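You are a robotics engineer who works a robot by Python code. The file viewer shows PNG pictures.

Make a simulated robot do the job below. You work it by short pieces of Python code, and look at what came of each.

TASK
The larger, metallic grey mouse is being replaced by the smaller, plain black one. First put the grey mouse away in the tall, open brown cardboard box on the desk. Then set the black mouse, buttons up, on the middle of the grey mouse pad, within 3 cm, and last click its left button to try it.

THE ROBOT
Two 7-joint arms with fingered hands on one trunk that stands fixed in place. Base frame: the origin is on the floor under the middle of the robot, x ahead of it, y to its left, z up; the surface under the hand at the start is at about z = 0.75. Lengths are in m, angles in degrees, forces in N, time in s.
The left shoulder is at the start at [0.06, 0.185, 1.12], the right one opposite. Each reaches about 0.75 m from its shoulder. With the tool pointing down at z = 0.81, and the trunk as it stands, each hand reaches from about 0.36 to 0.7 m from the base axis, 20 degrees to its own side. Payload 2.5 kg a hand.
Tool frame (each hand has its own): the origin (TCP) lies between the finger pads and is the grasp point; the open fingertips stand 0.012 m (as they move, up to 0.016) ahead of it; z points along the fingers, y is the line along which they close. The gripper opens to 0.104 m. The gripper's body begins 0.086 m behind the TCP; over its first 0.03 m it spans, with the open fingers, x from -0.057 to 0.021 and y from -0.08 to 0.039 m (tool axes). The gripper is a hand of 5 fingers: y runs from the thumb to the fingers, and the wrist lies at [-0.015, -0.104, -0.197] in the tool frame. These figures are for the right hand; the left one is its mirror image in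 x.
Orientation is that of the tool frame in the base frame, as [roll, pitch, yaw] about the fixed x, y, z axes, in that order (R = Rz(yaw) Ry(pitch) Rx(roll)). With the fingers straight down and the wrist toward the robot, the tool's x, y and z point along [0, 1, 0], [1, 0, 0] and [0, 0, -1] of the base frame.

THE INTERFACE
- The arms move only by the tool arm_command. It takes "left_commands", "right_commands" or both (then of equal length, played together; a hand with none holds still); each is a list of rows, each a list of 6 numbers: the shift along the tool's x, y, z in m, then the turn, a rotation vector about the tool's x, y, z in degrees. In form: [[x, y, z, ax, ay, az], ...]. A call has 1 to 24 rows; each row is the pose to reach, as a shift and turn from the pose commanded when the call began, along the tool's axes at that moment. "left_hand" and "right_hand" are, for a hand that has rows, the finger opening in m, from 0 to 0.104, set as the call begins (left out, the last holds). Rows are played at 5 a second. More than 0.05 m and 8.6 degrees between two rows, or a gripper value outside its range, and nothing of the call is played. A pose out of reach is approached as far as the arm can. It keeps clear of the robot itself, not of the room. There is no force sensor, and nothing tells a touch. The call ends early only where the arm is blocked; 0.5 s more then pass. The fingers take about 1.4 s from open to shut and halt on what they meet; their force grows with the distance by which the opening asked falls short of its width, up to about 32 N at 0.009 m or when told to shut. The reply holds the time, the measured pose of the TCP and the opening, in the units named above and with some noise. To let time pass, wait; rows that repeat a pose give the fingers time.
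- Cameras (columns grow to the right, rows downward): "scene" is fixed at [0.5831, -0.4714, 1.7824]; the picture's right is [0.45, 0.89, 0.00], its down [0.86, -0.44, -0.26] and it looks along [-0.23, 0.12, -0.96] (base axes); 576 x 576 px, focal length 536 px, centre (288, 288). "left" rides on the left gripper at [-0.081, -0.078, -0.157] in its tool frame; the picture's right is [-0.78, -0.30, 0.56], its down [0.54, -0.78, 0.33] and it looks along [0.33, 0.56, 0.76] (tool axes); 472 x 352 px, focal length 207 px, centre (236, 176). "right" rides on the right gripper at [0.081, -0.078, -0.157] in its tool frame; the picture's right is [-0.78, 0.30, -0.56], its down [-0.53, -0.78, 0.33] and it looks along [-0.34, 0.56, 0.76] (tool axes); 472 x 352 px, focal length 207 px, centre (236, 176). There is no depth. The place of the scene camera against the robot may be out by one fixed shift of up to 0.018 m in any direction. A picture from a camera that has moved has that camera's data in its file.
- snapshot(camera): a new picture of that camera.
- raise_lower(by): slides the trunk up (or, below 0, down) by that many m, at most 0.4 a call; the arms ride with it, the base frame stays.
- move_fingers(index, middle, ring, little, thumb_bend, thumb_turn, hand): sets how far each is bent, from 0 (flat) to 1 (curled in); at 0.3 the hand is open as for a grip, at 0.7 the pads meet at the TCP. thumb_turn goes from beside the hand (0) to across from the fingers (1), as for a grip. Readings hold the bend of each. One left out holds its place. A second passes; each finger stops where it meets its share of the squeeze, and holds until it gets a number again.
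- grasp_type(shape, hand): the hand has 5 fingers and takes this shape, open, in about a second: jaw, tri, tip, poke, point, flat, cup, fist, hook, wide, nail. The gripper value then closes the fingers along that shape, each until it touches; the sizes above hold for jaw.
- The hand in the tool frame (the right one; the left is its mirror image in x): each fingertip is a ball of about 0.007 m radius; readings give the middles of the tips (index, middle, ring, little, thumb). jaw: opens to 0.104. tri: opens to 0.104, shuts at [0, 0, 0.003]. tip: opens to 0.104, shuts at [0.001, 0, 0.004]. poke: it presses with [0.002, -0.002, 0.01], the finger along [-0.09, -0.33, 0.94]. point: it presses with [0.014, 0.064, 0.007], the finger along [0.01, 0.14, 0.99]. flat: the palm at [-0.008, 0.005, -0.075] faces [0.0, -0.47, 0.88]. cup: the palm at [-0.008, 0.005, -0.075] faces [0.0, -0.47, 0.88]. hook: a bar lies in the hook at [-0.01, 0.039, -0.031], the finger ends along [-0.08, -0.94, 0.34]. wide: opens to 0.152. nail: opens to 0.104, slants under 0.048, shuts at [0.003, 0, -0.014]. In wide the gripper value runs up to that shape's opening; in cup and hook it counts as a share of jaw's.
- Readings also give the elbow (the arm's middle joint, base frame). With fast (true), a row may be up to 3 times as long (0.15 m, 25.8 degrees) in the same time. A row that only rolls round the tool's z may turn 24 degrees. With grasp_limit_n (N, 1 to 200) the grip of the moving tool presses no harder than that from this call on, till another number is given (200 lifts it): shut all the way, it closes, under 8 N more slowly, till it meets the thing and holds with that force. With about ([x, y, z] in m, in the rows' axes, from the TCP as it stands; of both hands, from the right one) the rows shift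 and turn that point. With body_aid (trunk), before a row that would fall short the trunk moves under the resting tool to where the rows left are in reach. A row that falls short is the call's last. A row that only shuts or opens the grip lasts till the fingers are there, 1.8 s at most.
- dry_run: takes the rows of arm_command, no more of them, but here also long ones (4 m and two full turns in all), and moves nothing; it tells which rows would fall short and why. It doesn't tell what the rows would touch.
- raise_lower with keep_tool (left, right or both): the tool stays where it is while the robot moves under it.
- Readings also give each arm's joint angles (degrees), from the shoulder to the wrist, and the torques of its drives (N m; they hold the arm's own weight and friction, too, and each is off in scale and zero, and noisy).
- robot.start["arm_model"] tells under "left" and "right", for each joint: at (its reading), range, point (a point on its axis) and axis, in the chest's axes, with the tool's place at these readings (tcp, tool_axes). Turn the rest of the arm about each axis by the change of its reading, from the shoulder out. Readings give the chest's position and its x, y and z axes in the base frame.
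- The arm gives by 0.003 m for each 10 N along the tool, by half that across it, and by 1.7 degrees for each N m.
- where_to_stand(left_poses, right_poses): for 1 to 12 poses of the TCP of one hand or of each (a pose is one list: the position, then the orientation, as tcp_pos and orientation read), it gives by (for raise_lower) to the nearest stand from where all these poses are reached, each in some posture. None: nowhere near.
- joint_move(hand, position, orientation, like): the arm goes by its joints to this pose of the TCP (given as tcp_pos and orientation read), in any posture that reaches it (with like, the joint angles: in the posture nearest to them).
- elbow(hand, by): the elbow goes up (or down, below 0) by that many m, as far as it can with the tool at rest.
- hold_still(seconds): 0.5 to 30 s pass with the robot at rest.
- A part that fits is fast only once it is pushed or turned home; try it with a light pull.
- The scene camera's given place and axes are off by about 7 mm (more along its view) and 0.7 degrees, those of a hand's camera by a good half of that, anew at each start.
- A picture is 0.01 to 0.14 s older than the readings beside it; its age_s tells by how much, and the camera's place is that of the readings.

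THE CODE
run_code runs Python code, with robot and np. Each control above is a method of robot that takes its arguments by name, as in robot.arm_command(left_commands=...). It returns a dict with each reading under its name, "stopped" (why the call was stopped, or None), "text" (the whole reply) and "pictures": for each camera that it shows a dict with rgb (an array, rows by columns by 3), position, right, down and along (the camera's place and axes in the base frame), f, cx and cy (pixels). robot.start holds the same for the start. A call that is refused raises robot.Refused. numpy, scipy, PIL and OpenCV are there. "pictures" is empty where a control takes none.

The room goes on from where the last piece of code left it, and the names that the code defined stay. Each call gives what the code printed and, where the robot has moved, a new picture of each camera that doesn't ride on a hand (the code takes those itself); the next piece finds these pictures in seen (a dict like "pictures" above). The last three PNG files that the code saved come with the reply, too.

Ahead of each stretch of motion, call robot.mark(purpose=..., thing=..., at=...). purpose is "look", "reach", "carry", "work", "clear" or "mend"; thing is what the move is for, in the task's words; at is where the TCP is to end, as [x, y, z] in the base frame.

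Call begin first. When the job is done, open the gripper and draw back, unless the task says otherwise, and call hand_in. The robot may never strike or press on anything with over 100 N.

Request:
begin()

```text
The code runs in /workdir/runs/start0.
clock: 0.0
left_tcp_pos: [0.3814, -0.0362, 1.1629]
left_orientation: [-179.9, 0.1, 90.0]
left_grip_width: 0.1032
left_shape: jaw
left_bend: [0.3, 0.3, 0.3, 0.3, 0.3, 0.97]
left_fingertips: [[-0.0056, 0.0577, 0.0029], [0.0113, 0.0591, 0.0038], [0.0278, 0.0597, 0.0001], [0.0436, 0.0569, -0.0189], [0.0003, -0.0595, 0.0026]]
left_joint angles: [125.7, 12.4, -75.1, 96.2, -89.8, 104.6, -96.3]
left_joint torques: [8.02, 1.3, 2.99, -2.15, -0.64, -0.04, -0.06]
left_elbow: [0.2748, 0.2228, 1.2777]
right_tcp_pos: [0.3238, -0.3871, 1.12]
right_orientation: [-179.9, 0.1, 90.0]
right_grip_width: 0.1035
right_shape: jaw
right_bend: [0.3, 0.3, 0.3, 0.3, 0.3, 0.97]
right_fingertips: [[0.0058, 0.0577, 0.0039], [-0.0108, 0.0591, 0.0041], [-0.0276, 0.0587, 0.0003], [-0.0436, 0.0575, -0.0188], [-0.0002, -0.0596, 0.0017]]
right_joint angles: [60.1, 104.1, -19.4, 110.5, 103.5, -89.3, 15.3]
right_joint torques: [2.27, 3.93, 4.39, -1.14, -0.2, 0.8, -0.02]
right_elbow: [0.0167, -0.4501, 1.1663]
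trunk travel left (down, up): [-0.675, 0.175]
chest position: [0.0027, -0.0018, 1.1194]
chest axes: [[1.0, -0.0002, -0.0025], [0.0002, 1.0, 0.0021], [0.0025, -0.0021, 1.0]]
at 0 s; pictures: scene
```

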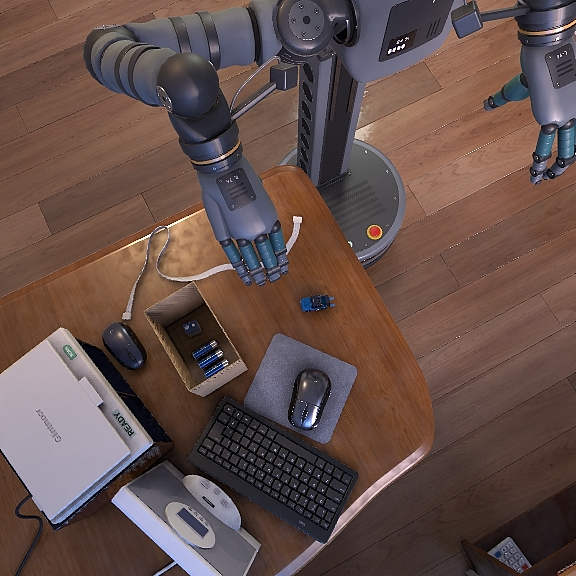

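```python
from PIL import Image
import json
print(robot.start.keys())
print(robot.start['arm_model'])
S={}
for c in ['scene','left','right']:
    r=robot.snapshot(camera=c)
    p=r['pictures'][c]; S[c]=p
    print(c,{k:v for k,v in p.items() if k!='rgb'})
im=Image.fromarray(S['scene']['rgb'])
im.crop((80,260,380,480)).resize((1200,880),Image.LANCZOS).save('a.png')
Image.fromarray(S['right']['rgb']).resize((1180,880),Image.LANCZOS).save('b.png')
Image.fromarray(S['left']['rgb']).resize((1180,880),Image.LANCZOS).save('c.png')
```

```text
dict_keys(['stopped', 'text', 'clock', 'left_tcp_pos', 'left_orientation', 'left_grip_width', 'left_shape', 'left_bend', 'left_fingertips', 'left_joint angles', 'left_joint torques', 'left_elbow', 'right_tcp_pos', 'right_orientation', 'right_grip_width', 'right_shape', 'right_bend', 'right_fingertips', 'right_joint angles', 'right_joint torques', 'right_elbow', 'trunk travel left (down, up)', 'chest position', 'chest axes', 'pictures', 'arm_model'])
{'left': {'at': [125.69, 12.42, -75.07, 96.22, -89.79, 104.61, -96.3], 'range': [[-66.0, 170.0], [-23.0, 147.0], [-147.0, 147.0], [2.0, 144.0], [-164.0, 164.0], [-115.0, 115.0], [-172.0, 172.0]], 'point': [[0.0572, 0.1272, -0.0002], [0.0572, 0.1874, -0.0003], [0.1214, 0.2049, 0.046], [0.2714, 0.2269, 0.1606], [0.2816, 0.1508, 0.1946], [0.2698, -0.0158, 0.2412], [0.3031, -0.016, 0.1974]], 'axis': [[0.0, -1.0, 0.0021], [-0.5853, 0.0017, 0.8108], [-0.7918, -0.2164, -0.5712], [0.6105, -0.2531, -0.7505], [0.0681, 0.9608, -0.2687], [0.7913, 0.112, 0.601], [-0.6051, 0.003, 0.7961]], 'slides': [False, False, False, False, False, False, False], 'tcp': [0.3751, -0.0316, 0.0444], 'tool_axes': [[-0.0001, 1.0, -0.0038], [1.0, 0.0001, 0.0041], [0.0041, -0.0038, -1.0]]}, 'right': {'at': [60.07, 104.07, -19.45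, 110.52, 103.5, -89.34, 15.3], 'range': [[-66.0, 170.0], [-23.0, 147.0], [-147.0, 147.0], [2.0, 144.0], [-164.0, 164.0], [-115.0, 115.0], [-172.0, 172.0]], 'point': [[0.0572, -0.1224, 0.0004], [0.0572, -0.1826, 0.0005], [0.0401, -0.2612, 0.0104], [0.0152, -0.4461, 0.0468], [0.0798, -0.4431, 0.1005], [0.2142, -0.3971, 0.1999], [0.2475, -0.3973, 0.1561]], 'axis': [[0.0, -1.0, 0.0021], [-0.4968, -0.0018, -0.8679], [-0.211, -0.9697, 0.1228], [-0.6284, 0.2308, 0.7428], [0.7752, 0.2654, 0.5733], [0.2098, -0.9641, 0.1627], [0.6049, -0.0028, -0.7963]], 'slides': [False, False, False, False, False, False, False], 'tcp': [0.3194, -0.3828, 0.003], 'tool_axes': [[0.0004, 1.0, -0.0032], [1.0, -0.0003, 0.0038], [0.0038, -0.0032, -1.0]]}}
scene {'position': array([ 0.5831, -0.4714,  1.7824]), 'right': array([0.4525, 0.8917, 0.    ]), 'down': array([ 0.8603, -0.4366, -0.2631]), 'along': array([-0.2346,  0.119 , -0.9648]), 'f': 535.6, 'cx': 288.0, 'cy': 288.0, 'age_s': 0.089}
left {'position': array([ 0.304 , -0.1176,  1.3209]), 'right': array([-0.2962, -0.7761, -0.5567]), 'down': array([-0.7774,  0.5345, -0.3315]), 'along': array([ 0.5548,  0.3346, -0.7617]), 'f': 206.9, 'cx': 236.0, 'cy': 176.0, 'age_s': 0.092}
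right {'position': array([ 0.2469, -0.306 ,  1.2782]), 'right': array([ 0.2959, -0.7758,  0.5572]), 'down': array([-0.7768, -0.535 , -0.3322]), 'along': array([ 0.5559, -0.3346, -0.761 ]), 'f': 206.9, 'cx': 236.0, 'cy': 176.0, 'age_s': 0.099}
at 0 s; pictures: a.png, b.png, c.png
```

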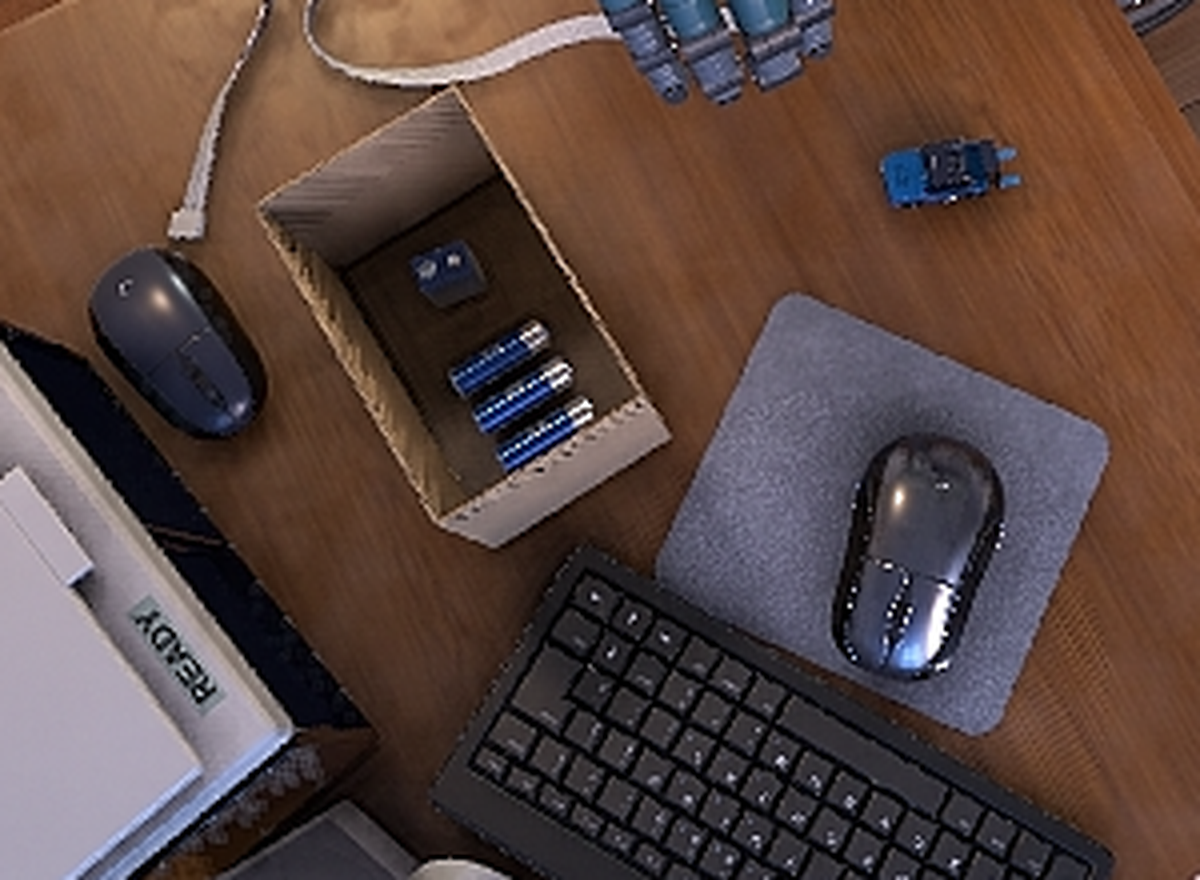

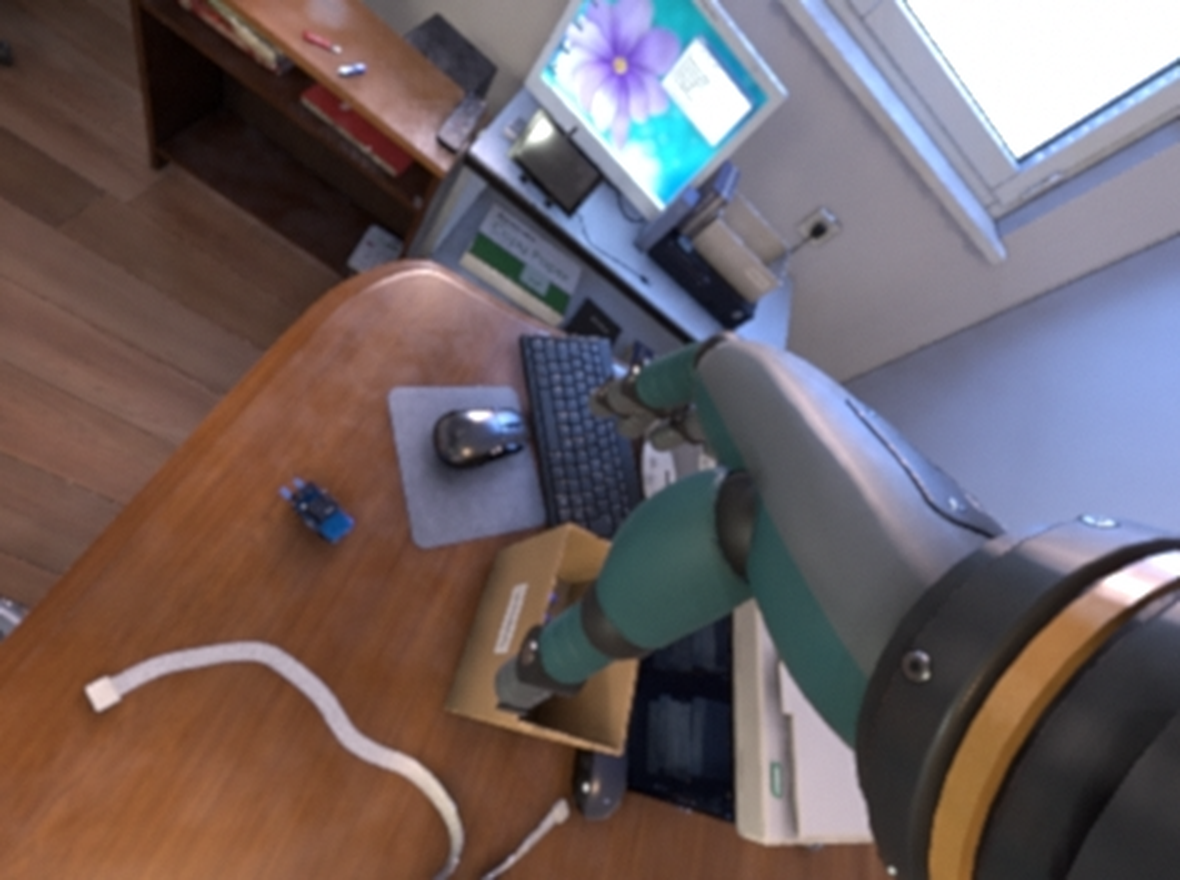

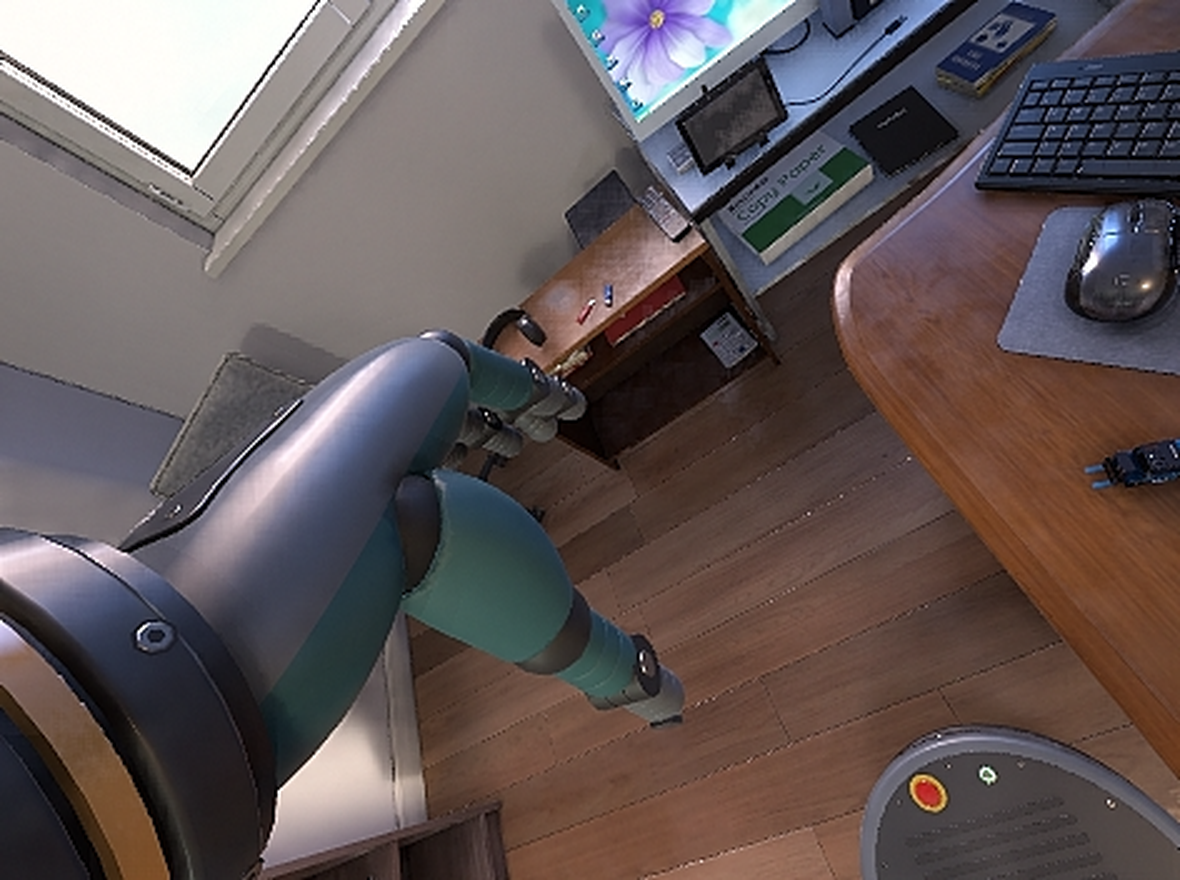

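```python
from scipy.spatial.transform import Rotation as Rot
np.set_printoptions(precision=4,suppress=True,linewidth=160)
def ray(p,u,v):
    d=p['along']+p['right']*(u-p['cx'])/p['f']+p['down']*(v-p['cy'])/p['f']
    return p['position'],d/np.linalg.norm(d)
def onz(p,u,v,z):
    o,d=ray(p,u,v); return o+d*(z-o[2])/d[2]
def proj(p,X):
    X=np.asarray(X,float)-p['position']
    return np.stack([p['cx']+p['f']*(X@p['right'])/(X@p['along']),p['cy']+p['f']*(X@p['down'])/(X@p['along'])],-1)
def tri(*obs):
    A=np.zeros((3,3));b=np.zeros(3)
    for p,u,v in obs:
        o,d=ray(p,u,v);M=np.eye(3)-np.outer(d,d);A+=M;b+=M@o
    X=np.linalg.solve(A,b)
    return X,[np.round(proj(p,X)-[u,v],1) for p,u,v in obs]
from PIL import ImageDraw
def crop(p,box,s,name,pts=None,gamma=1.0,grid=10,lines=None):
    a=p['rgb']
    if gamma!=1: a=(255*(a/255.)**gamma).astype(np.uint8)
    im=Image.fromarray(a).crop(box).resize(((box[2]-box[0])*s,(box[3]-box[1])*s),Image.BICUBIC)
    d=ImageDraw.Draw(im)
    f=lambda u,v:((u-box[0])*s,(v-box[1])*s)
    if grid:
        for u in range((box[0]//grid+1)*grid,box[2],grid):
            x,_=f(u,0); d.line([(x,0),(x,8)],fill='yellow'); d.text((x+2,8),str(u),fill='yellow')
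        for v in range((box[1]//grid+1)*grid,box[3],grid):
            _,y=f(0,v); d.line([(0,y),(8,y)],fill='yellow'); d.text((10,y-4),str(v),fill='yellow')
    if pts is not None:
        for X in pts:
            x,y=f(*proj(p,X)); d.ellipse([x-2,y-2,x+2,y+2],fill='lime')
    if lines is not None:
        for L in lines:
            d.line([f(*q) for q in proj(p,L)],fill='red')
    if name: im.save(name)
    return im
def avg(c,n=6):
    ps=[robot.snapshot(camera=c)['pictures'][c] for _ in range(n)]
    p=dict(ps[-1]); p['rgb']=np.mean([q['rgb'] for q in ps],0).round().astype(np.uint8)
    for k in ['position','right','down','along']: p[k]=np.mean([q[k] for q in ps],0)
    return p
S={c:avg(c) for c in ['scene','left','right']}
crop(S['scene'],(90,270,260,410),7,'a.png',gamma=.7)
crop(S['scene'],(235,280,375,450),6,'b.png',gamma=.7)
crop(S['right'],(100,130,310,340),5,'c.png',gamma=.7)
```

```text
at 0 s; pictures: a.png, b.png, c.png
```

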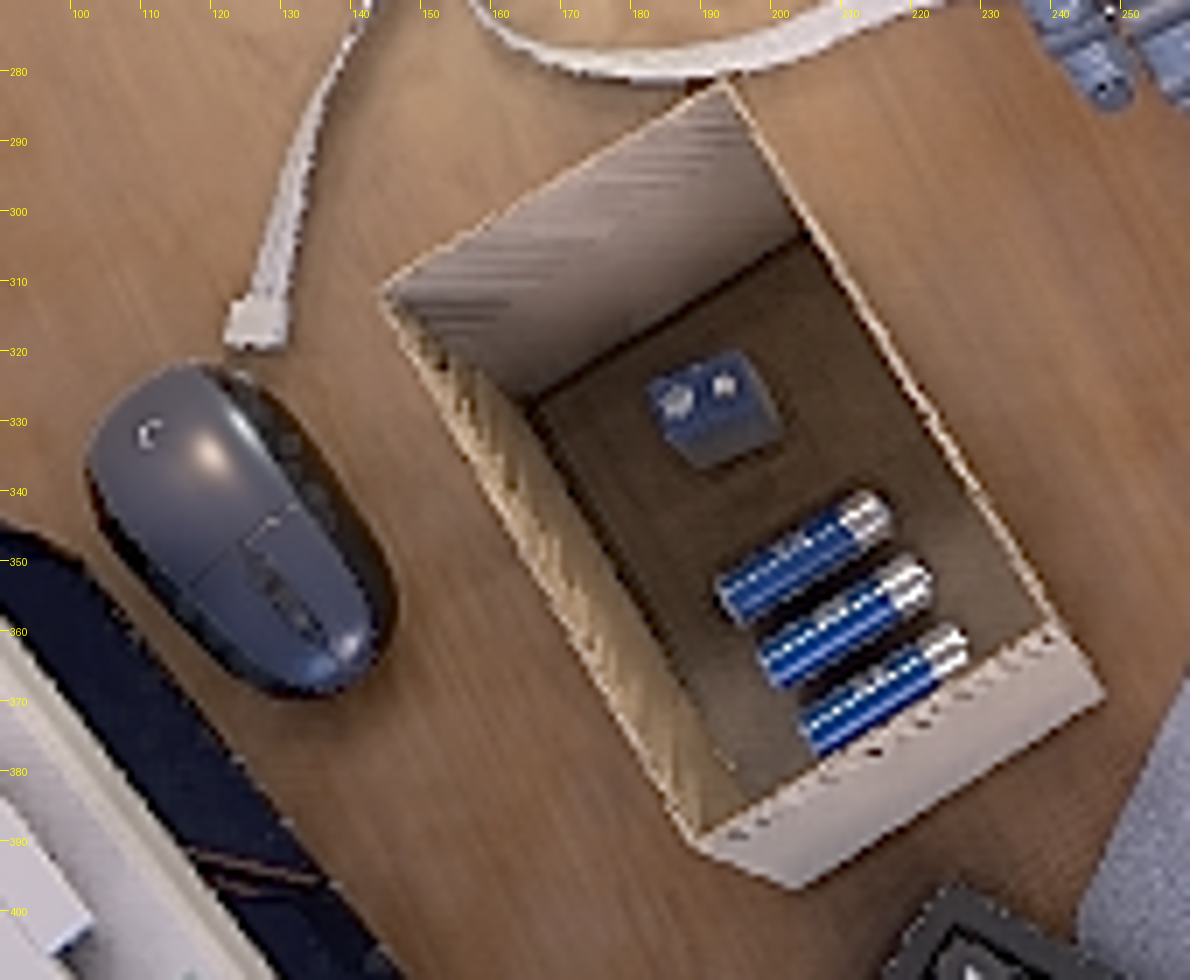

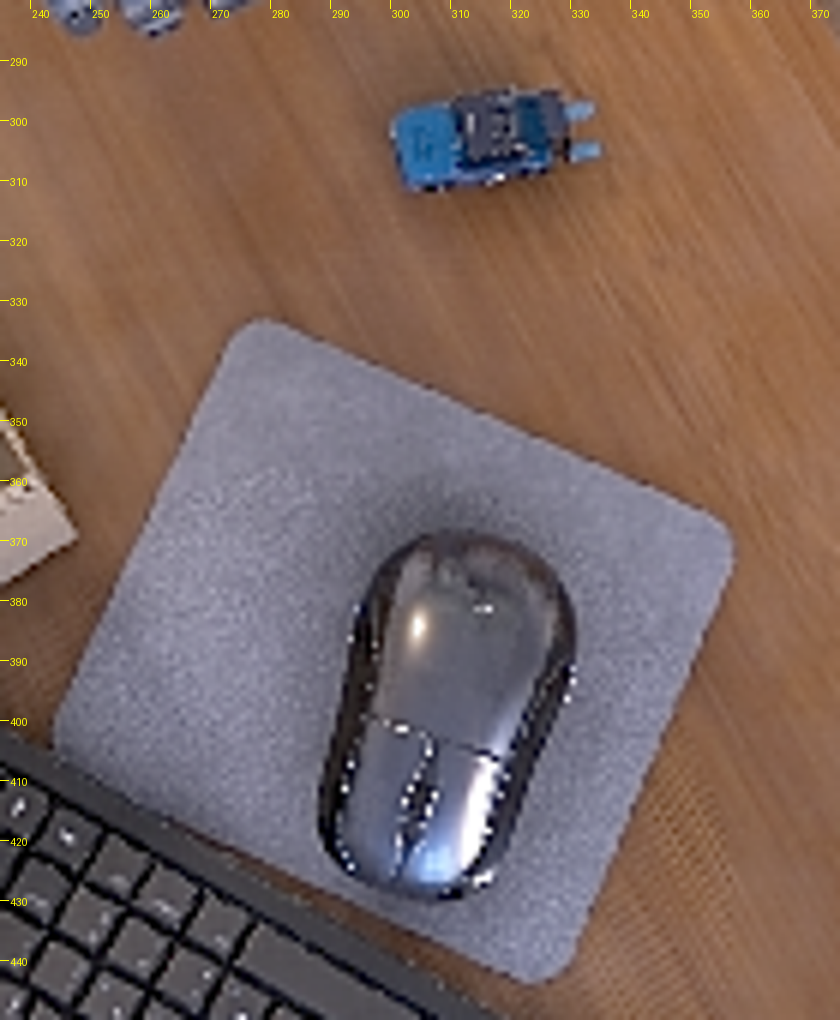

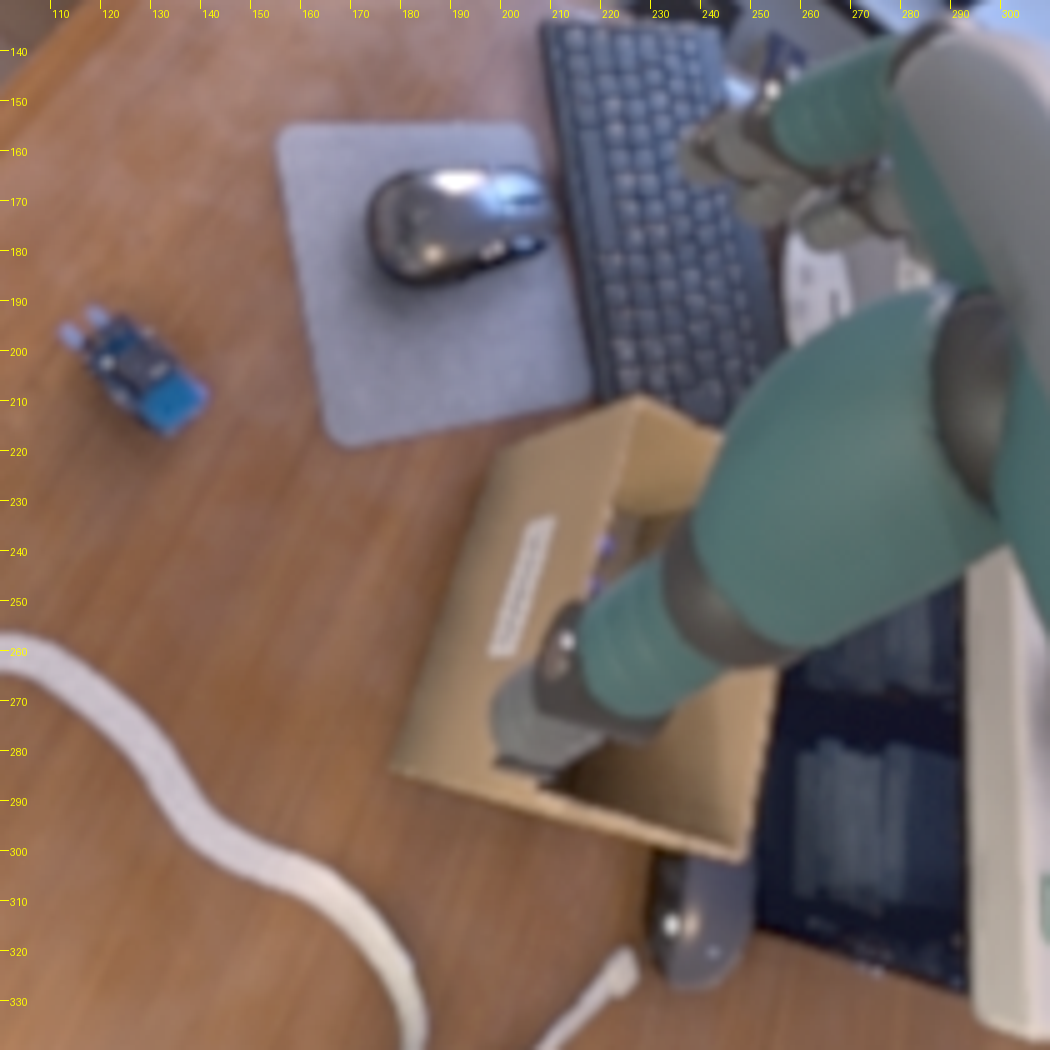

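```python
sc,rc,lc=S['scene'],S['right'],S['left']
print('pad near-left',tri((sc,359.5,367),(rc,155,154.5),(lc,398.5,139.5)))
print('pad near-right',tri((sc,276,330.5),(rc,166,220.5)))
print('pad far-left',tri((sc,327.5,446),(rc,206,154),(lc,421,83)))
print('box top far-left',tri((sc,240.8,359),(rc,228,209)))
print('box top near-right',tri((sc,144,311.3),(rc,249,302.5)))
print('box top near-left',tri((sc,193.6,281),(rc,207.5,288)))
print('box bot far-left',tri((sc,248,369),(rc,199.5,220.5)))
print('plug',tri((sc,126.5,317),(rc,224,324)))
print('plug2',tri((sc,298,219.5),(rc,40.5,277.5)))
print('kbd',tri((sc,327,543),(rc,208.5,135),(lc,390.5,74)))
print('blk logo',tri((sc,111.5,331.7),(rc,242.5,320.3)))
print('fork',tri((sc,334,298),(rc,112.5,195),(lc,435,188)))
crop(S['left'],(372,40,472,210),6,'a.png',gamma=.7)
crop(S['scene'],(0,300,280,576),4,'b.png',gamma=.7,grid=20)
crop(S['right'],(200,230,400,352),6,'c.png',gamma=.7)
```

```text
pad near-left (array([ 0.5321, -0.2953,  0.7612]), [array([-1. , -1.2]), array([1. , 0.6]), array([-2.3,  0.1])])
pad near-right (array([ 0.3975, -0.4037,  0.7456]), [array([-0.,  0.]), array([ 0., -0.])])
pad far-left (array([ 0.6315, -0.4169,  0.7577]), [array([-1.1, -1.5]), array([1.2, 0.7]), array([-3.1,  0.7])])
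box top far-left (array([ 0.4407, -0.4864,  0.8927]), [array([0.3, 0.1]), array([0.2, 0.2])])
box top near-right (array([ 0.29  , -0.6003,  0.891 ]), [array([-1.2, -0.6]), array([-0.4, -1.2])])
box top near-left (array([ 0.2825, -0.5013,  0.8944]), [array([0.1, 0.1]), array([0.1, 0.1])])
box bot far-left (array([ 0.4401, -0.4855,  0.744 ]), [array([-0.,  0.]), array([ 0., -0.])])
plug (array([ 0.2381, -0.6559,  0.7416]), [array([-0.,  0.]), array([ 0., -0.])])
plug2 (array([ 0.2078, -0.2566,  0.7422]), [array([ 0.4, -0. ]), array([0.4, 0.3])])
kbd (array([ 0.8054, -0.4588,  0.625 ]), [array([17.2, -8.7]), array([8.2, 8.5]), array([-4.3,  0.2])])
blk logo (array([ 0.2598, -0.6884,  0.768 ]), [array([-0.4, -0.2]), array([-0.1, -0.4])])
fork (array([ 0.3935, -0.2741,  0.7667]), [array([ 0.1, -0.8]), array([ 3.7, -1.5]), array([0., 3.])])
at 0 s; pictures: a.png, b.png, c.png
```

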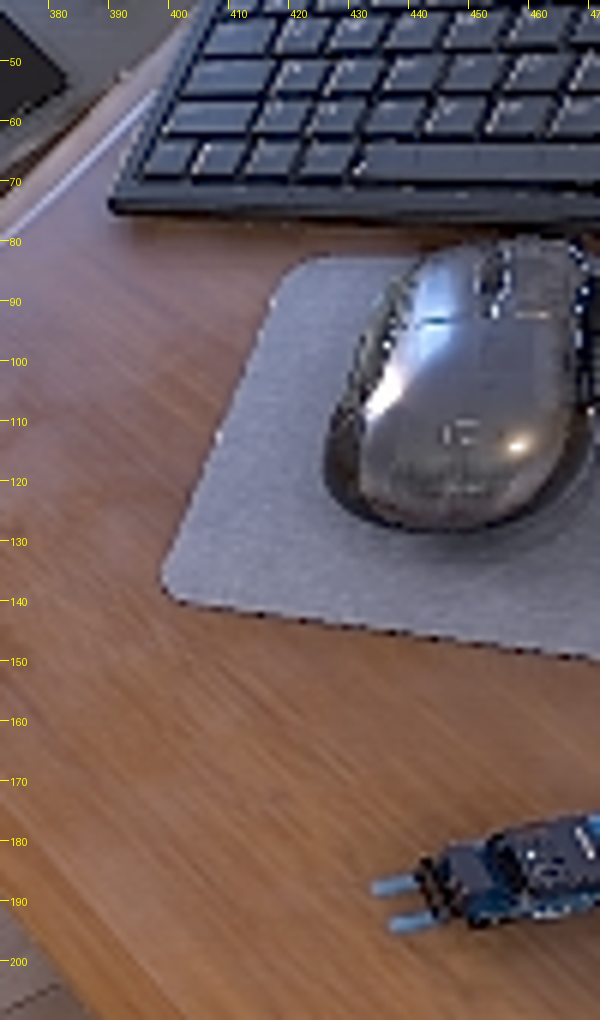

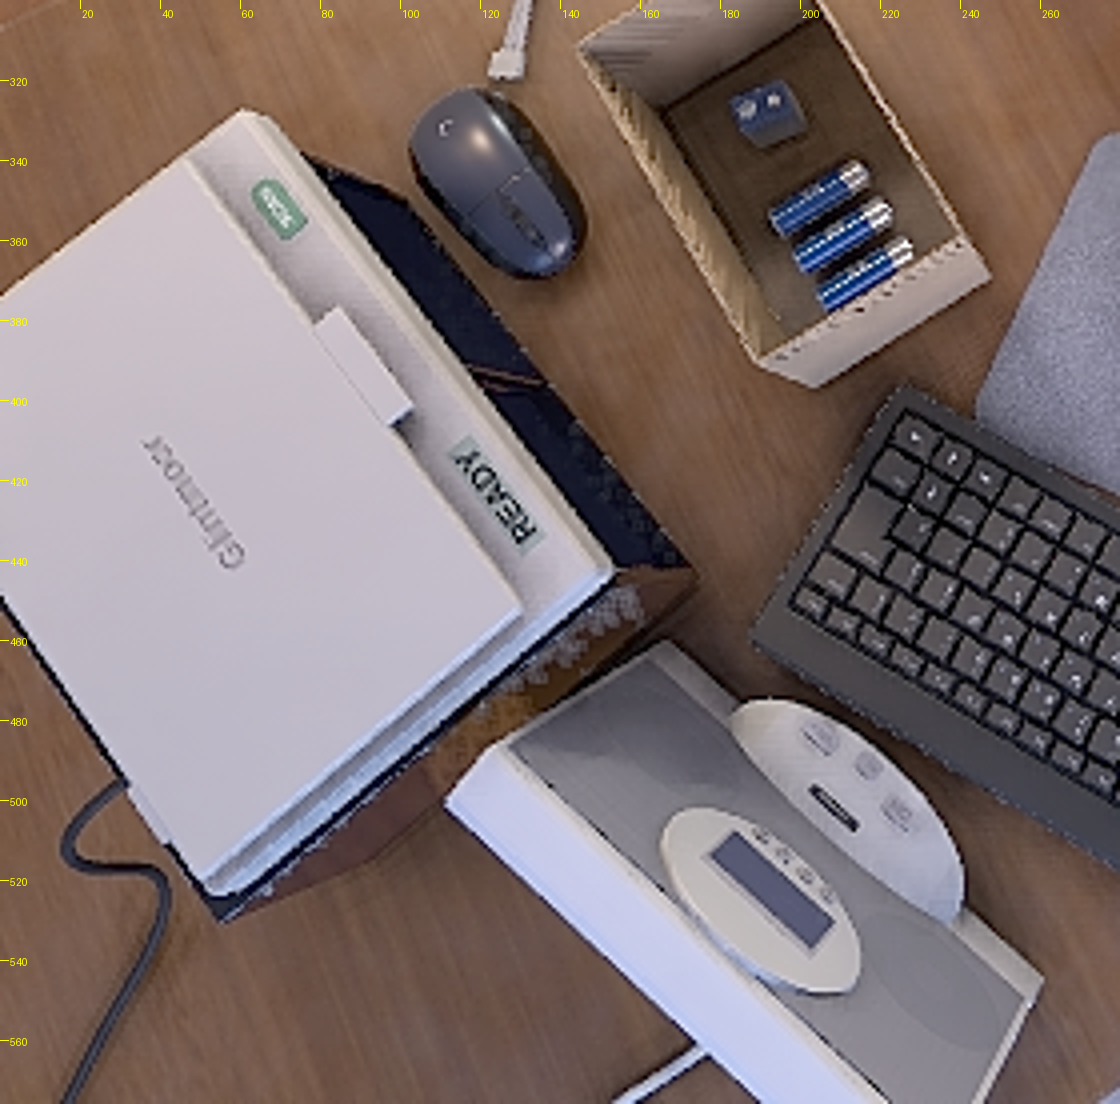

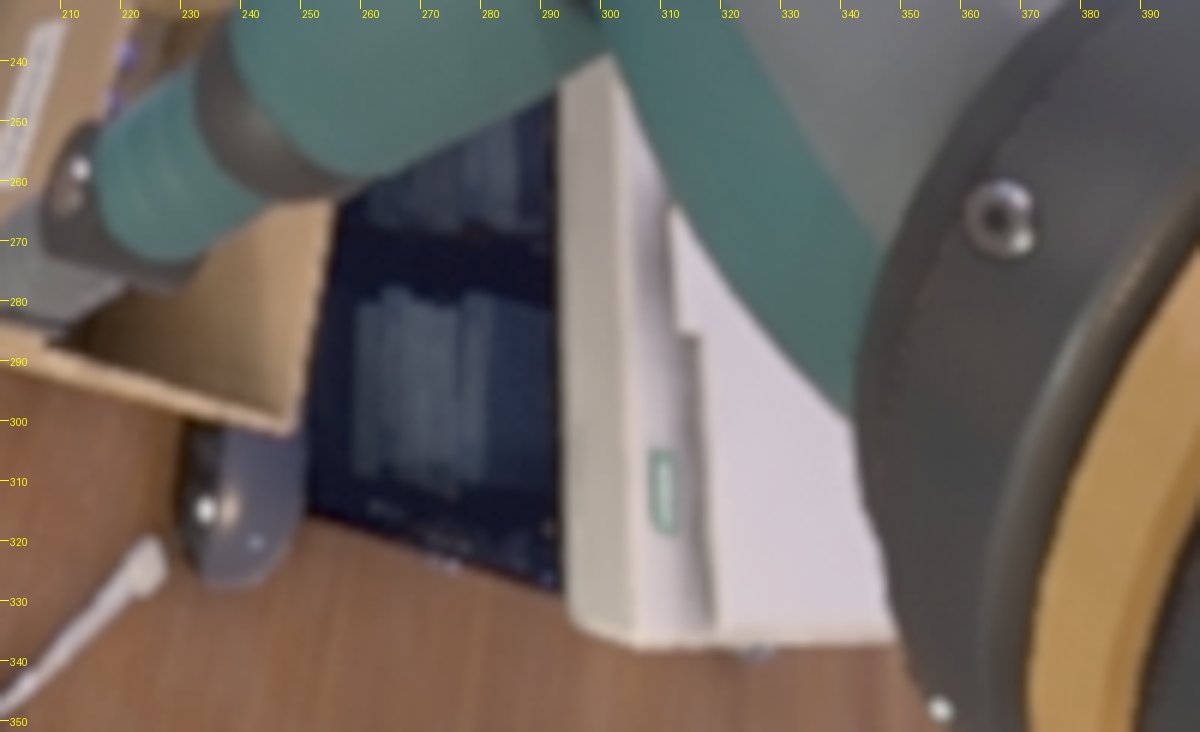

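```python
import cv2
def ortho(p,z,x0,x1,y0,y1,res=0.0005,gamma=.7,name=None,grid=0.02,lines=None):
    xs=np.arange(x1,x0,-res); ys=np.arange(y1,y0,-res)
    X=np.stack(np.broadcast_arrays(xs[:,None],ys[None,:],z),-1)
    uv=proj(p,X).astype(np.float32)-0.5
    a=cv2.remap(p['rgb'],uv[...,0],uv[...,1],cv2.INTER_CUBIC)
    a=(255*(a/255.)**gamma).astype(np.uint8)
    im=Image.fromarray(a); d=ImageDraw.Draw(im)
    if grid:
        for x in np.arange(np.ceil(x0/grid)*grid,x1,grid):
            d.text((2,(x1-x)/res-5),'%.2f'%x,fill='yellow')
            for y in np.arange(np.ceil(y0/grid)*grid,y1,grid):
                u,v=(y1-y)/res,(x1-x)/res; d.ellipse([u-1,v-1,u+1,v+1],fill='yellow')
        for y in np.arange(np.ceil(y0/grid)*grid,y1,grid): d.text(((y1-y)/res-14,2),'%.2f'%y,fill='yellow')
    if lines is not None:
        for L in lines: d.line([((y1-q[1])/res,(x1-q[0])/res) for q in L],fill='red')
    if name: im.save(name)
    return im
ortho(sc,0.745,0.15,0.68,-0.8,-0.22,name='a.png')
ortho(rc,0.745,0.15,0.68,-0.8,-0.22,name='b.png')
def Rof(r,h='right'): return Rot.from_euler('xyz',r[h+'_orientation'],degrees=True).as_matrix()
st=robot.start
tipsR=np.array(st['right_tcp_pos'])+np.array(st['right_fingertips'])@Rof(st).T
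tipsL=np.array(st['left_tcp_pos'])+np.array(st['left_fingertips'])@Rof(st,'left').T
ims=[crop(sc,(200,200,310,310),5,None,pts=tipsR),crop(sc,(466,85,576,195),5,None,pts=tipsL),crop(rc,(180,140,300,300),4,None,pts=tipsR),crop(lc,(180,140,300,300),4,None,pts=tipsL)]
W=Image.new('RGB',(1100,1190))
for im,xy in zip(ims,[(0,0),(550,0),(0,550),(550,550)]): W.paste(im,xy)
W.save('c.png')
print('scan btn',tri((sc,69.7,352),(rc,310.3,311.8)))
print('scanner top corner',tri((sc,60.5,327.5),(rc,305,338)))
print('lid corner',tri((sc,45,340),(rc,319,335.5)))
print('handle',tri((sc,83.5,376.5),(rc,312.7,285.5)))
```

```text
scan btn (array([ 0.3142, -0.7231,  0.9401]), [array([-0.9, -0.6]), array([-0.4, -0.9])])
scanner top corner (array([ 0.2674, -0.7246,  0.9316]), [array([-0.8, -0.6]), array([-0.4, -1. ])])
lid corner (array([ 0.28  , -0.7497,  0.9444]), [array([-0.8, -0.6]), array([-0.4, -0.9])])
handle (array([ 0.3627, -0.715 ,  0.9476]), [array([-0.5, -0.3]), array([-0.2, -0.4])])
at 0 s; pictures: a.png, b.png, c.png
```

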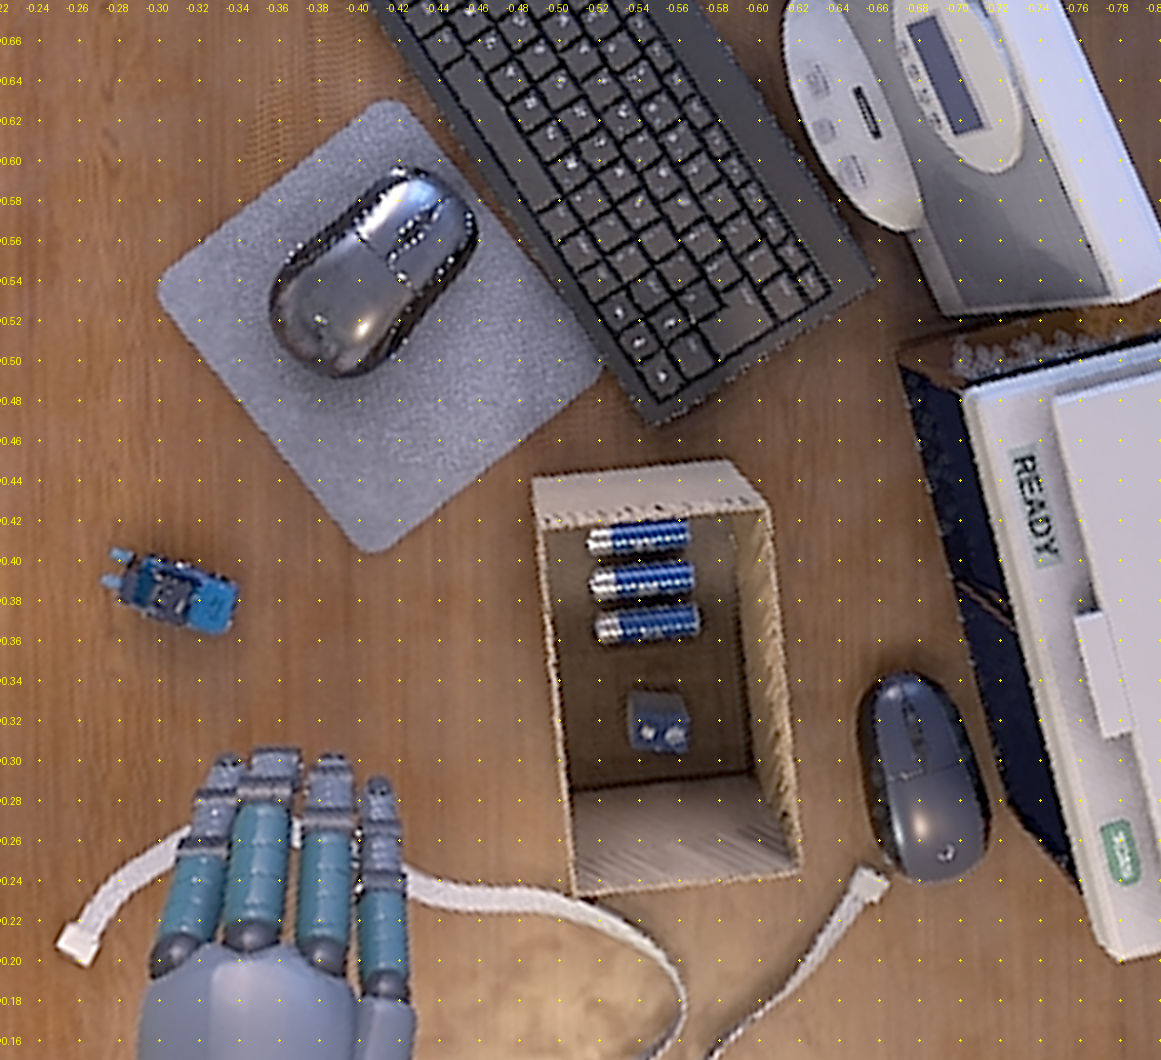

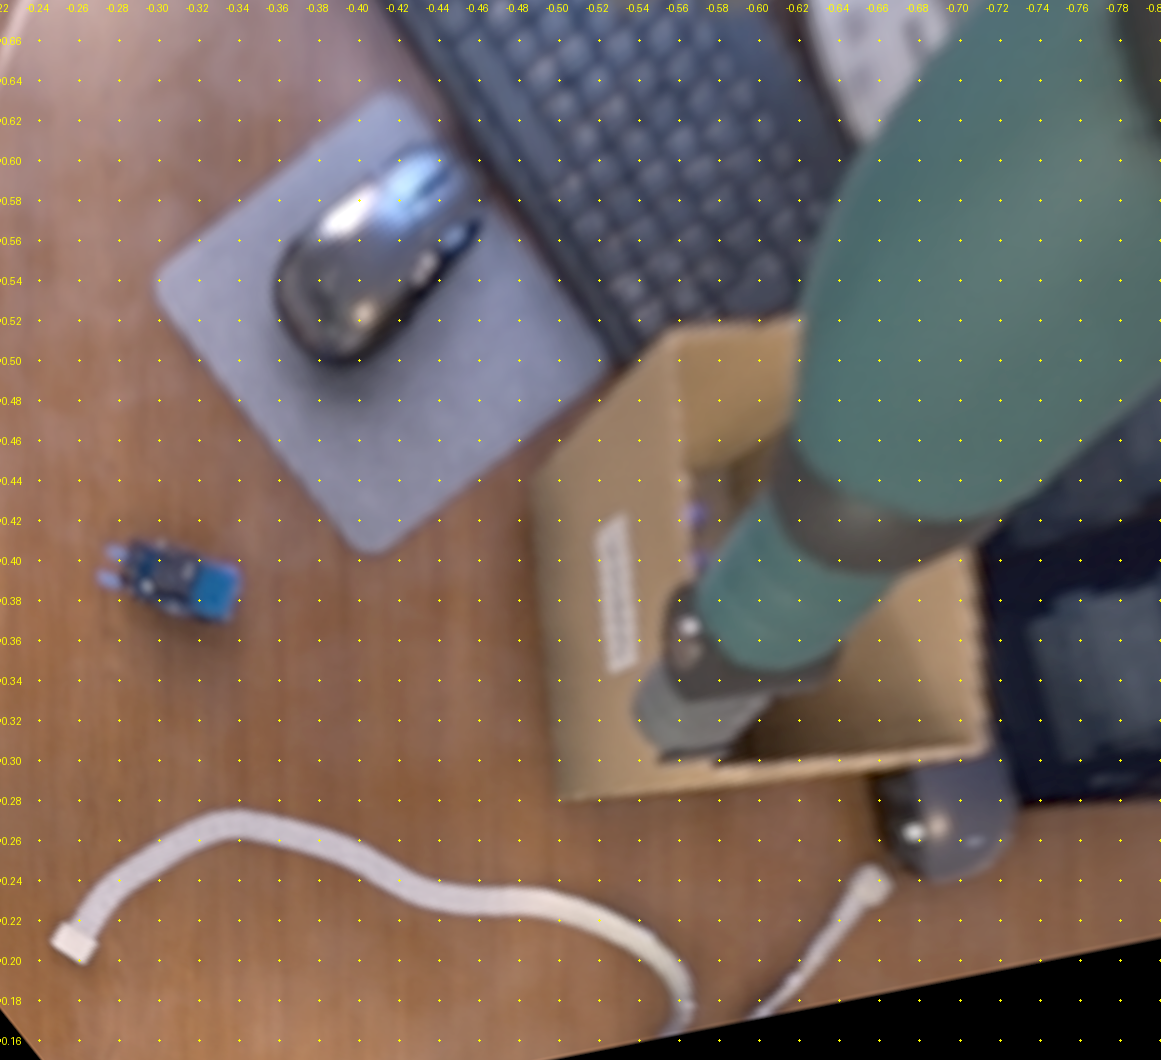

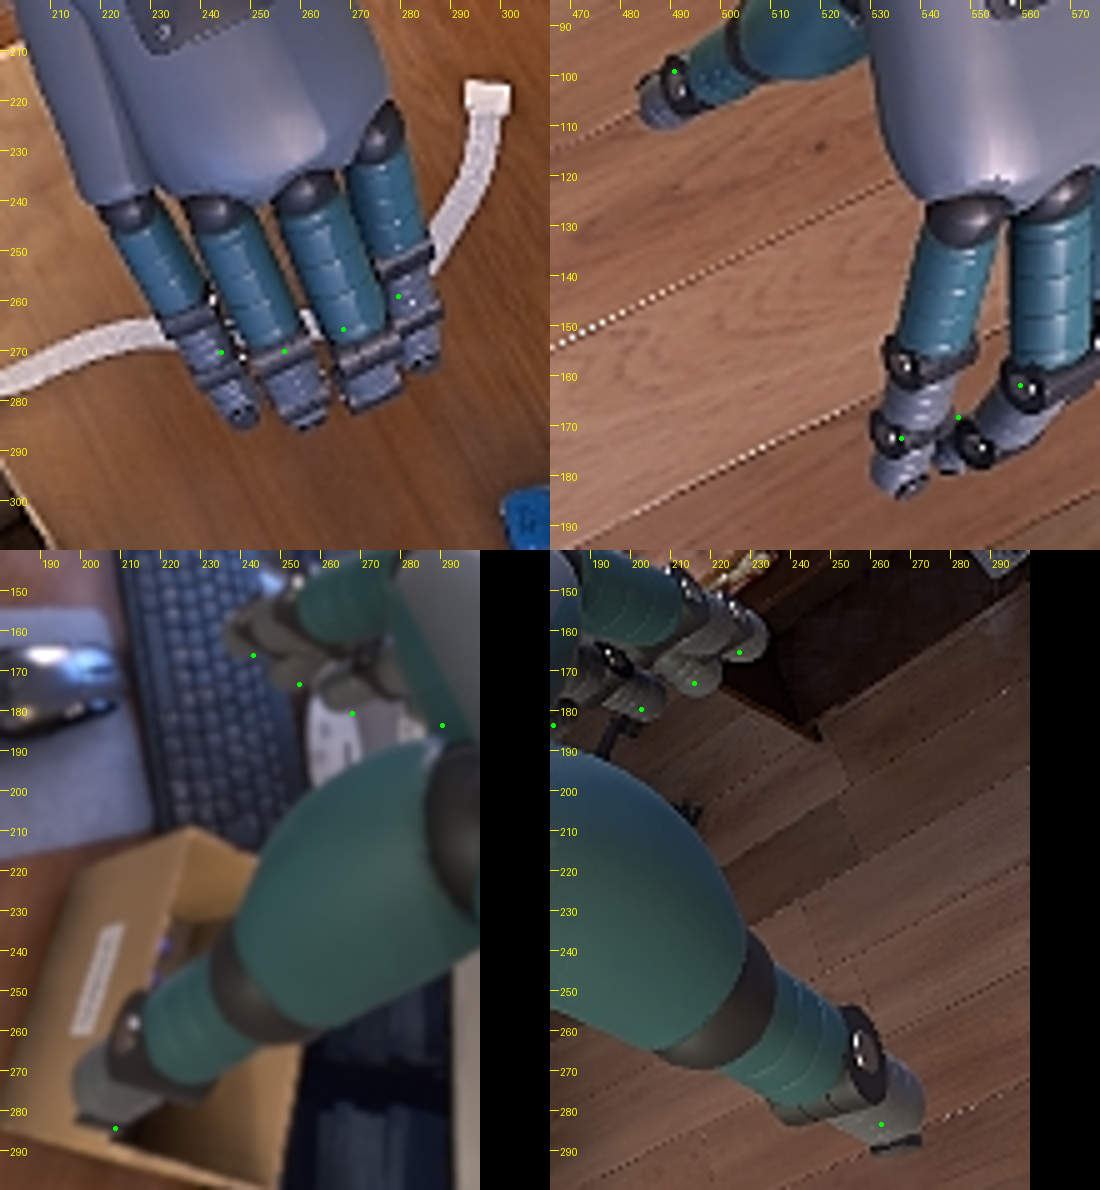

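```python
from scipy.optimize import least_squares
def corr(p,d):
    # d: shift (3) and turn (3, rad) in the camera's own axes
    A=np.stack([p['right'],p['down'],p['along']],1); q=dict(p)
    q['position']=p['position']+A@d[:3]; B=A@Rot.from_rotvec(d[3:]).as_matrix()
    q['right'],q['down'],q['along']=B.T; return q
views={'s0':('scene',sc),'r0':('right',rc),'l0':('left',lc)}
obs={
'padNL':[('s0',359.5,367),('r0',155,154.5),('l0',397,140.2)],
'padNR':[('s0',276,330.5),('r0',166,220.5)],
'padFL':[('s0',327.5,446),('r0',206,154),('l0',420,82.5)],
'bTFL':[('s0',240.8,359),('r0',228,209)],
'bTNR':[('s0',144,311.3),('r0',249,302.5)],
'bTNL':[('s0',193.6,281),('r0',207.5,288)],
'bBFL':[('s0',248,369),('r0',199.5,220.5)],
'plug':[('s0',126.5,317),('r0',224,324)],
'plug2':[('s0',298,219.5),('r0',40.5,277.5)],
'logo':[('s0',111.5,331.7),('r0',242.5,320.3)],
'fork1':[('s0',332,298.2),('r0',114,196.7),('l0',439.5,193.7)],
'fork2':[('s0',332.7,304.8),('r0',119.5,193),('l0',437.3,187.7)],
'scan':[('s0',69.7,352),('r0',310.3,311.8)],
'gseam':[('s0',306.3,403.5),('l0',454,93)],
}
known=[('s0',tipsR[1],271.8,277.5,1.5),('s0',tipsR[2],259.5,280.5,1.5),('s0',tipsR[3],247.5,281,1.5),('s0',tipsR[0],282.5,270,1.5),
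('s0',tipsL[0],537,178,1.5),('s0',tipsL[4],489,105,1.5),
('r0',tipsR[0],242,163,2.5),('r0',tipsR[4],208,279,2.5),('r0',tipsR[1],253,170,2.5),('l0',tipsL[0],228,164,2.5),('l0',tipsL[4],264,283,2.5),('l0',tipsL[1],216,171,2.5)]
ondesk={'padNL':.003,'padNR':.003,'padFL':.003,'bBFL':0,'plug':.005,'plug2':.005}
def BA(verbose=True):
    names=list(obs); cams=['scene','right','left']
    X0=np.array([tri(*[(views[v][1],u,w) for v,u,w in obs[n]])[0] for n in names])
    def unpack(x): return {c:x[6*i:6*i+6] for i,c in enumerate(cams)},x[18],x[19:].reshape(-1,3)
    def f(x):
        D,zd,X=unpack(x); V={k:corr(p,D[c]) for k,(c,p) in views.items()}; r=[]
        for n,P in zip(names,X):
            for v,u,w in obs[n]: r+=list((proj(V[v],P)-[u,w])/0.7)
            if n in ondesk: r.append((P[2]-zd-ondesk[n])/0.0015)
        for v,P,u,w,s in known: r+=list((proj(V[v],P)-[u,w])/s)
        r+=list(D['scene'][:3]/0.011)+list(D['scene'][3:]/0.008)
        for c in ['right','left']: r+=list(D[c][:3]/0.0028)+list(D[c][3:]/0.005)
        r.append((zd-0.75)/0.006)
        return np.array(r)
    s=least_squares(f,np.r_[np.zeros(18),0.75,X0.ravel()],loss='soft_l1',x_scale=0.01)
    D,zd,X=unpack(s.x); V={k:corr(p,D[c]) for k,(c,p) in views.items()}
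    sd=np.sqrt(np.diag(np.linalg.inv(s.jac.T@s.jac)))
    if verbose:
        print(D,'desk',zd,sd[18],'cost',s.cost)
        for i,(n,P) in enumerate(zip(names,X)): print(n,P,sd[19+3*i:22+3*i],[(v,)+tuple(np.round(proj(V[v],P)-[u,w],1).tolist()) for v,u,w in obs[n]])
        print([(v,)+tuple(np.round(proj(V[v],P)-[u,w],1).tolist()) for v,P,u,w,s_ in known])
    return D,zd,dict(zip(names,X)),V
D,zd,PX,V=BA()
s0=V['s0']
for n,(u,v,z) in dict(gtail=(313.5,368.3,.012),gnose=(302.5,429.8,.01),gL=(331,386,.014),gR=(293.5,383,.014),aa1=(204.8,349.3,.009),aa2=(211,358.7,.009),aa3=(216.5,368.3,.009),v9top=(190,326.3,.05),
  btail=(111.5,324,.01),bnose=(139.5,367,.01),stackN=(101.5,350,0),stackF=(174.5,442,0),boxFRb=(203.5,397,0),boxFRt=(189.3,391.3,.146)).items(): print(n,onz(s0,u,v,zd+z))
```

```text
{'scene': array([-0.0036, -0.0161, -0.0014, -0.006 ,  0.0008,  0.0129]), 'right': array([ 0.0011,  0.001 , -0.0039, -0.0104,  0.0011,  0.0019]), 'left': array([-0.0004,  0.0012,  0.0005, -0.0026,  0.0017,  0.0053])} desk 0.754243101294049 0.004927126089858086 cost 11.78711078136341
padNL [ 0.5266 -0.2946  0.7576] [0.0027 0.002  0.005 ] [('s0', 0.0, 0.4), ('r0', -0.8, 0.2), ('l0', 0.1, -0.1)]
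padNR [ 0.3884 -0.4039  0.7572] [0.0024 0.0023 0.0051] [('s0', -0.3, -0.0), ('r0', -0.2, -0.3)]
padFL [ 0.625  -0.4182  0.7574] [0.0032 0.0024 0.005 ] [('s0', 0.1, 0.1), ('r0', 0.2, 0.2), ('l0', -0.0, 0.2)]
bTFL [ 0.4298 -0.4855  0.9032] [0.002  0.0021 0.0041] [('s0', 0.3, 0.0), ('r0', 0.2, 0.4)]
bTNR [ 0.2807 -0.5956  0.9041] [0.0023 0.0029 0.0044] [('s0', -0.5, -0.3), ('r0', -0.2, -0.6)]
bTNL [ 0.2744 -0.4976  0.9088] [0.002  0.0023 0.0042] [('s0', 0.4, 0.2), ('r0', 0.2, 0.4)]
bBFL [ 0.4297 -0.4854  0.7543] [0.0026 0.0027 0.0051] [('s0', -0.1, 0.0), ('r0', -0.1, -0.1)]
plug [ 0.2293 -0.6504  0.759 ] [0.0032 0.0039 0.0051] [('s0', 0.4, -0.0), ('r0', 0.5, 0.2)]
plug2 [ 0.2036 -0.2578  0.7591] [0.0025 0.0021 0.0052] [('s0', -0.4, -0.2), ('r0', -0.1, -0.3)]
logo [ 0.2498 -0.6834  0.782 ] [0.0031 0.0042 0.0062] [('s0', 0.1, 0.1), ('r0', 0.0, 0.1)]
fork1 [ 0.3827 -0.276   0.7583] [0.0021 0.0018 0.0059] [('s0', -0.2, 0.1), ('r0', -0.0, -0.3), ('l0', 0.0, 0.2)]
fork2 [ 0.395  -0.281   0.7584] [0.0022 0.0018 0.0058] [('s0', -0.1, -0.0), ('r0', -0.0, -0.0), ('l0', -0.1, -0.0)]
scan [ 0.3031 -0.7176  0.9513] [0.0024 0.0034 0.0039] [('s0', 0.3, 0.2), ('r0', 0.1, 0.3)]
gseam [ 0.5402 -0.4183  0.7918] [0.0026 0.0022 0.0053] [('s0', 0.1, 0.1), ('l0', 0.1, 0.0)]
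[('s0', -0.7, -2.3), ('s0', -0.2, -0.7), ('s0', -0.8, -0.4), ('s0', -0.7, -1.4), ('s0', 0.2, 0.9), ('s0', 1.8, 0.6), ('r0', -0.1, 0.5), ('r0', 0.2, -1.0), ('r0', 0.4, 0.7), ('l0', -0.6, 0.0), ('l0', -0.5, -1.4), ('l0', -0.1, 0.9)]
gtail [ 0.4879 -0.3743  0.7662]
gnose [ 0.5779 -0.4458  0.7642]
gL [ 0.5325 -0.3611  0.7682]
gR [ 0.4949 -0.4209  0.7682]
aa1 [ 0.3588 -0.5419  0.7632]
aa2 [ 0.3806 -0.5391  0.7632]
aa3 [ 0.402  -0.5377  0.7632]
v9top [ 0.3153 -0.5449  0.8042]
btail [ 0.23   -0.6814  0.7642]
bnose [ 0.3319 -0.6665  0.7642]
stackN [ 0.2652 -0.7206  0.7542]
stackF [ 0.4871 -0.6664  0.7542]
boxFRb [ 0.4379 -0.5836  0.7542]
boxFRt [ 0.4373 -0.5839  0.9002]
at 0 s; pictures: none, as the robot has not moved
```

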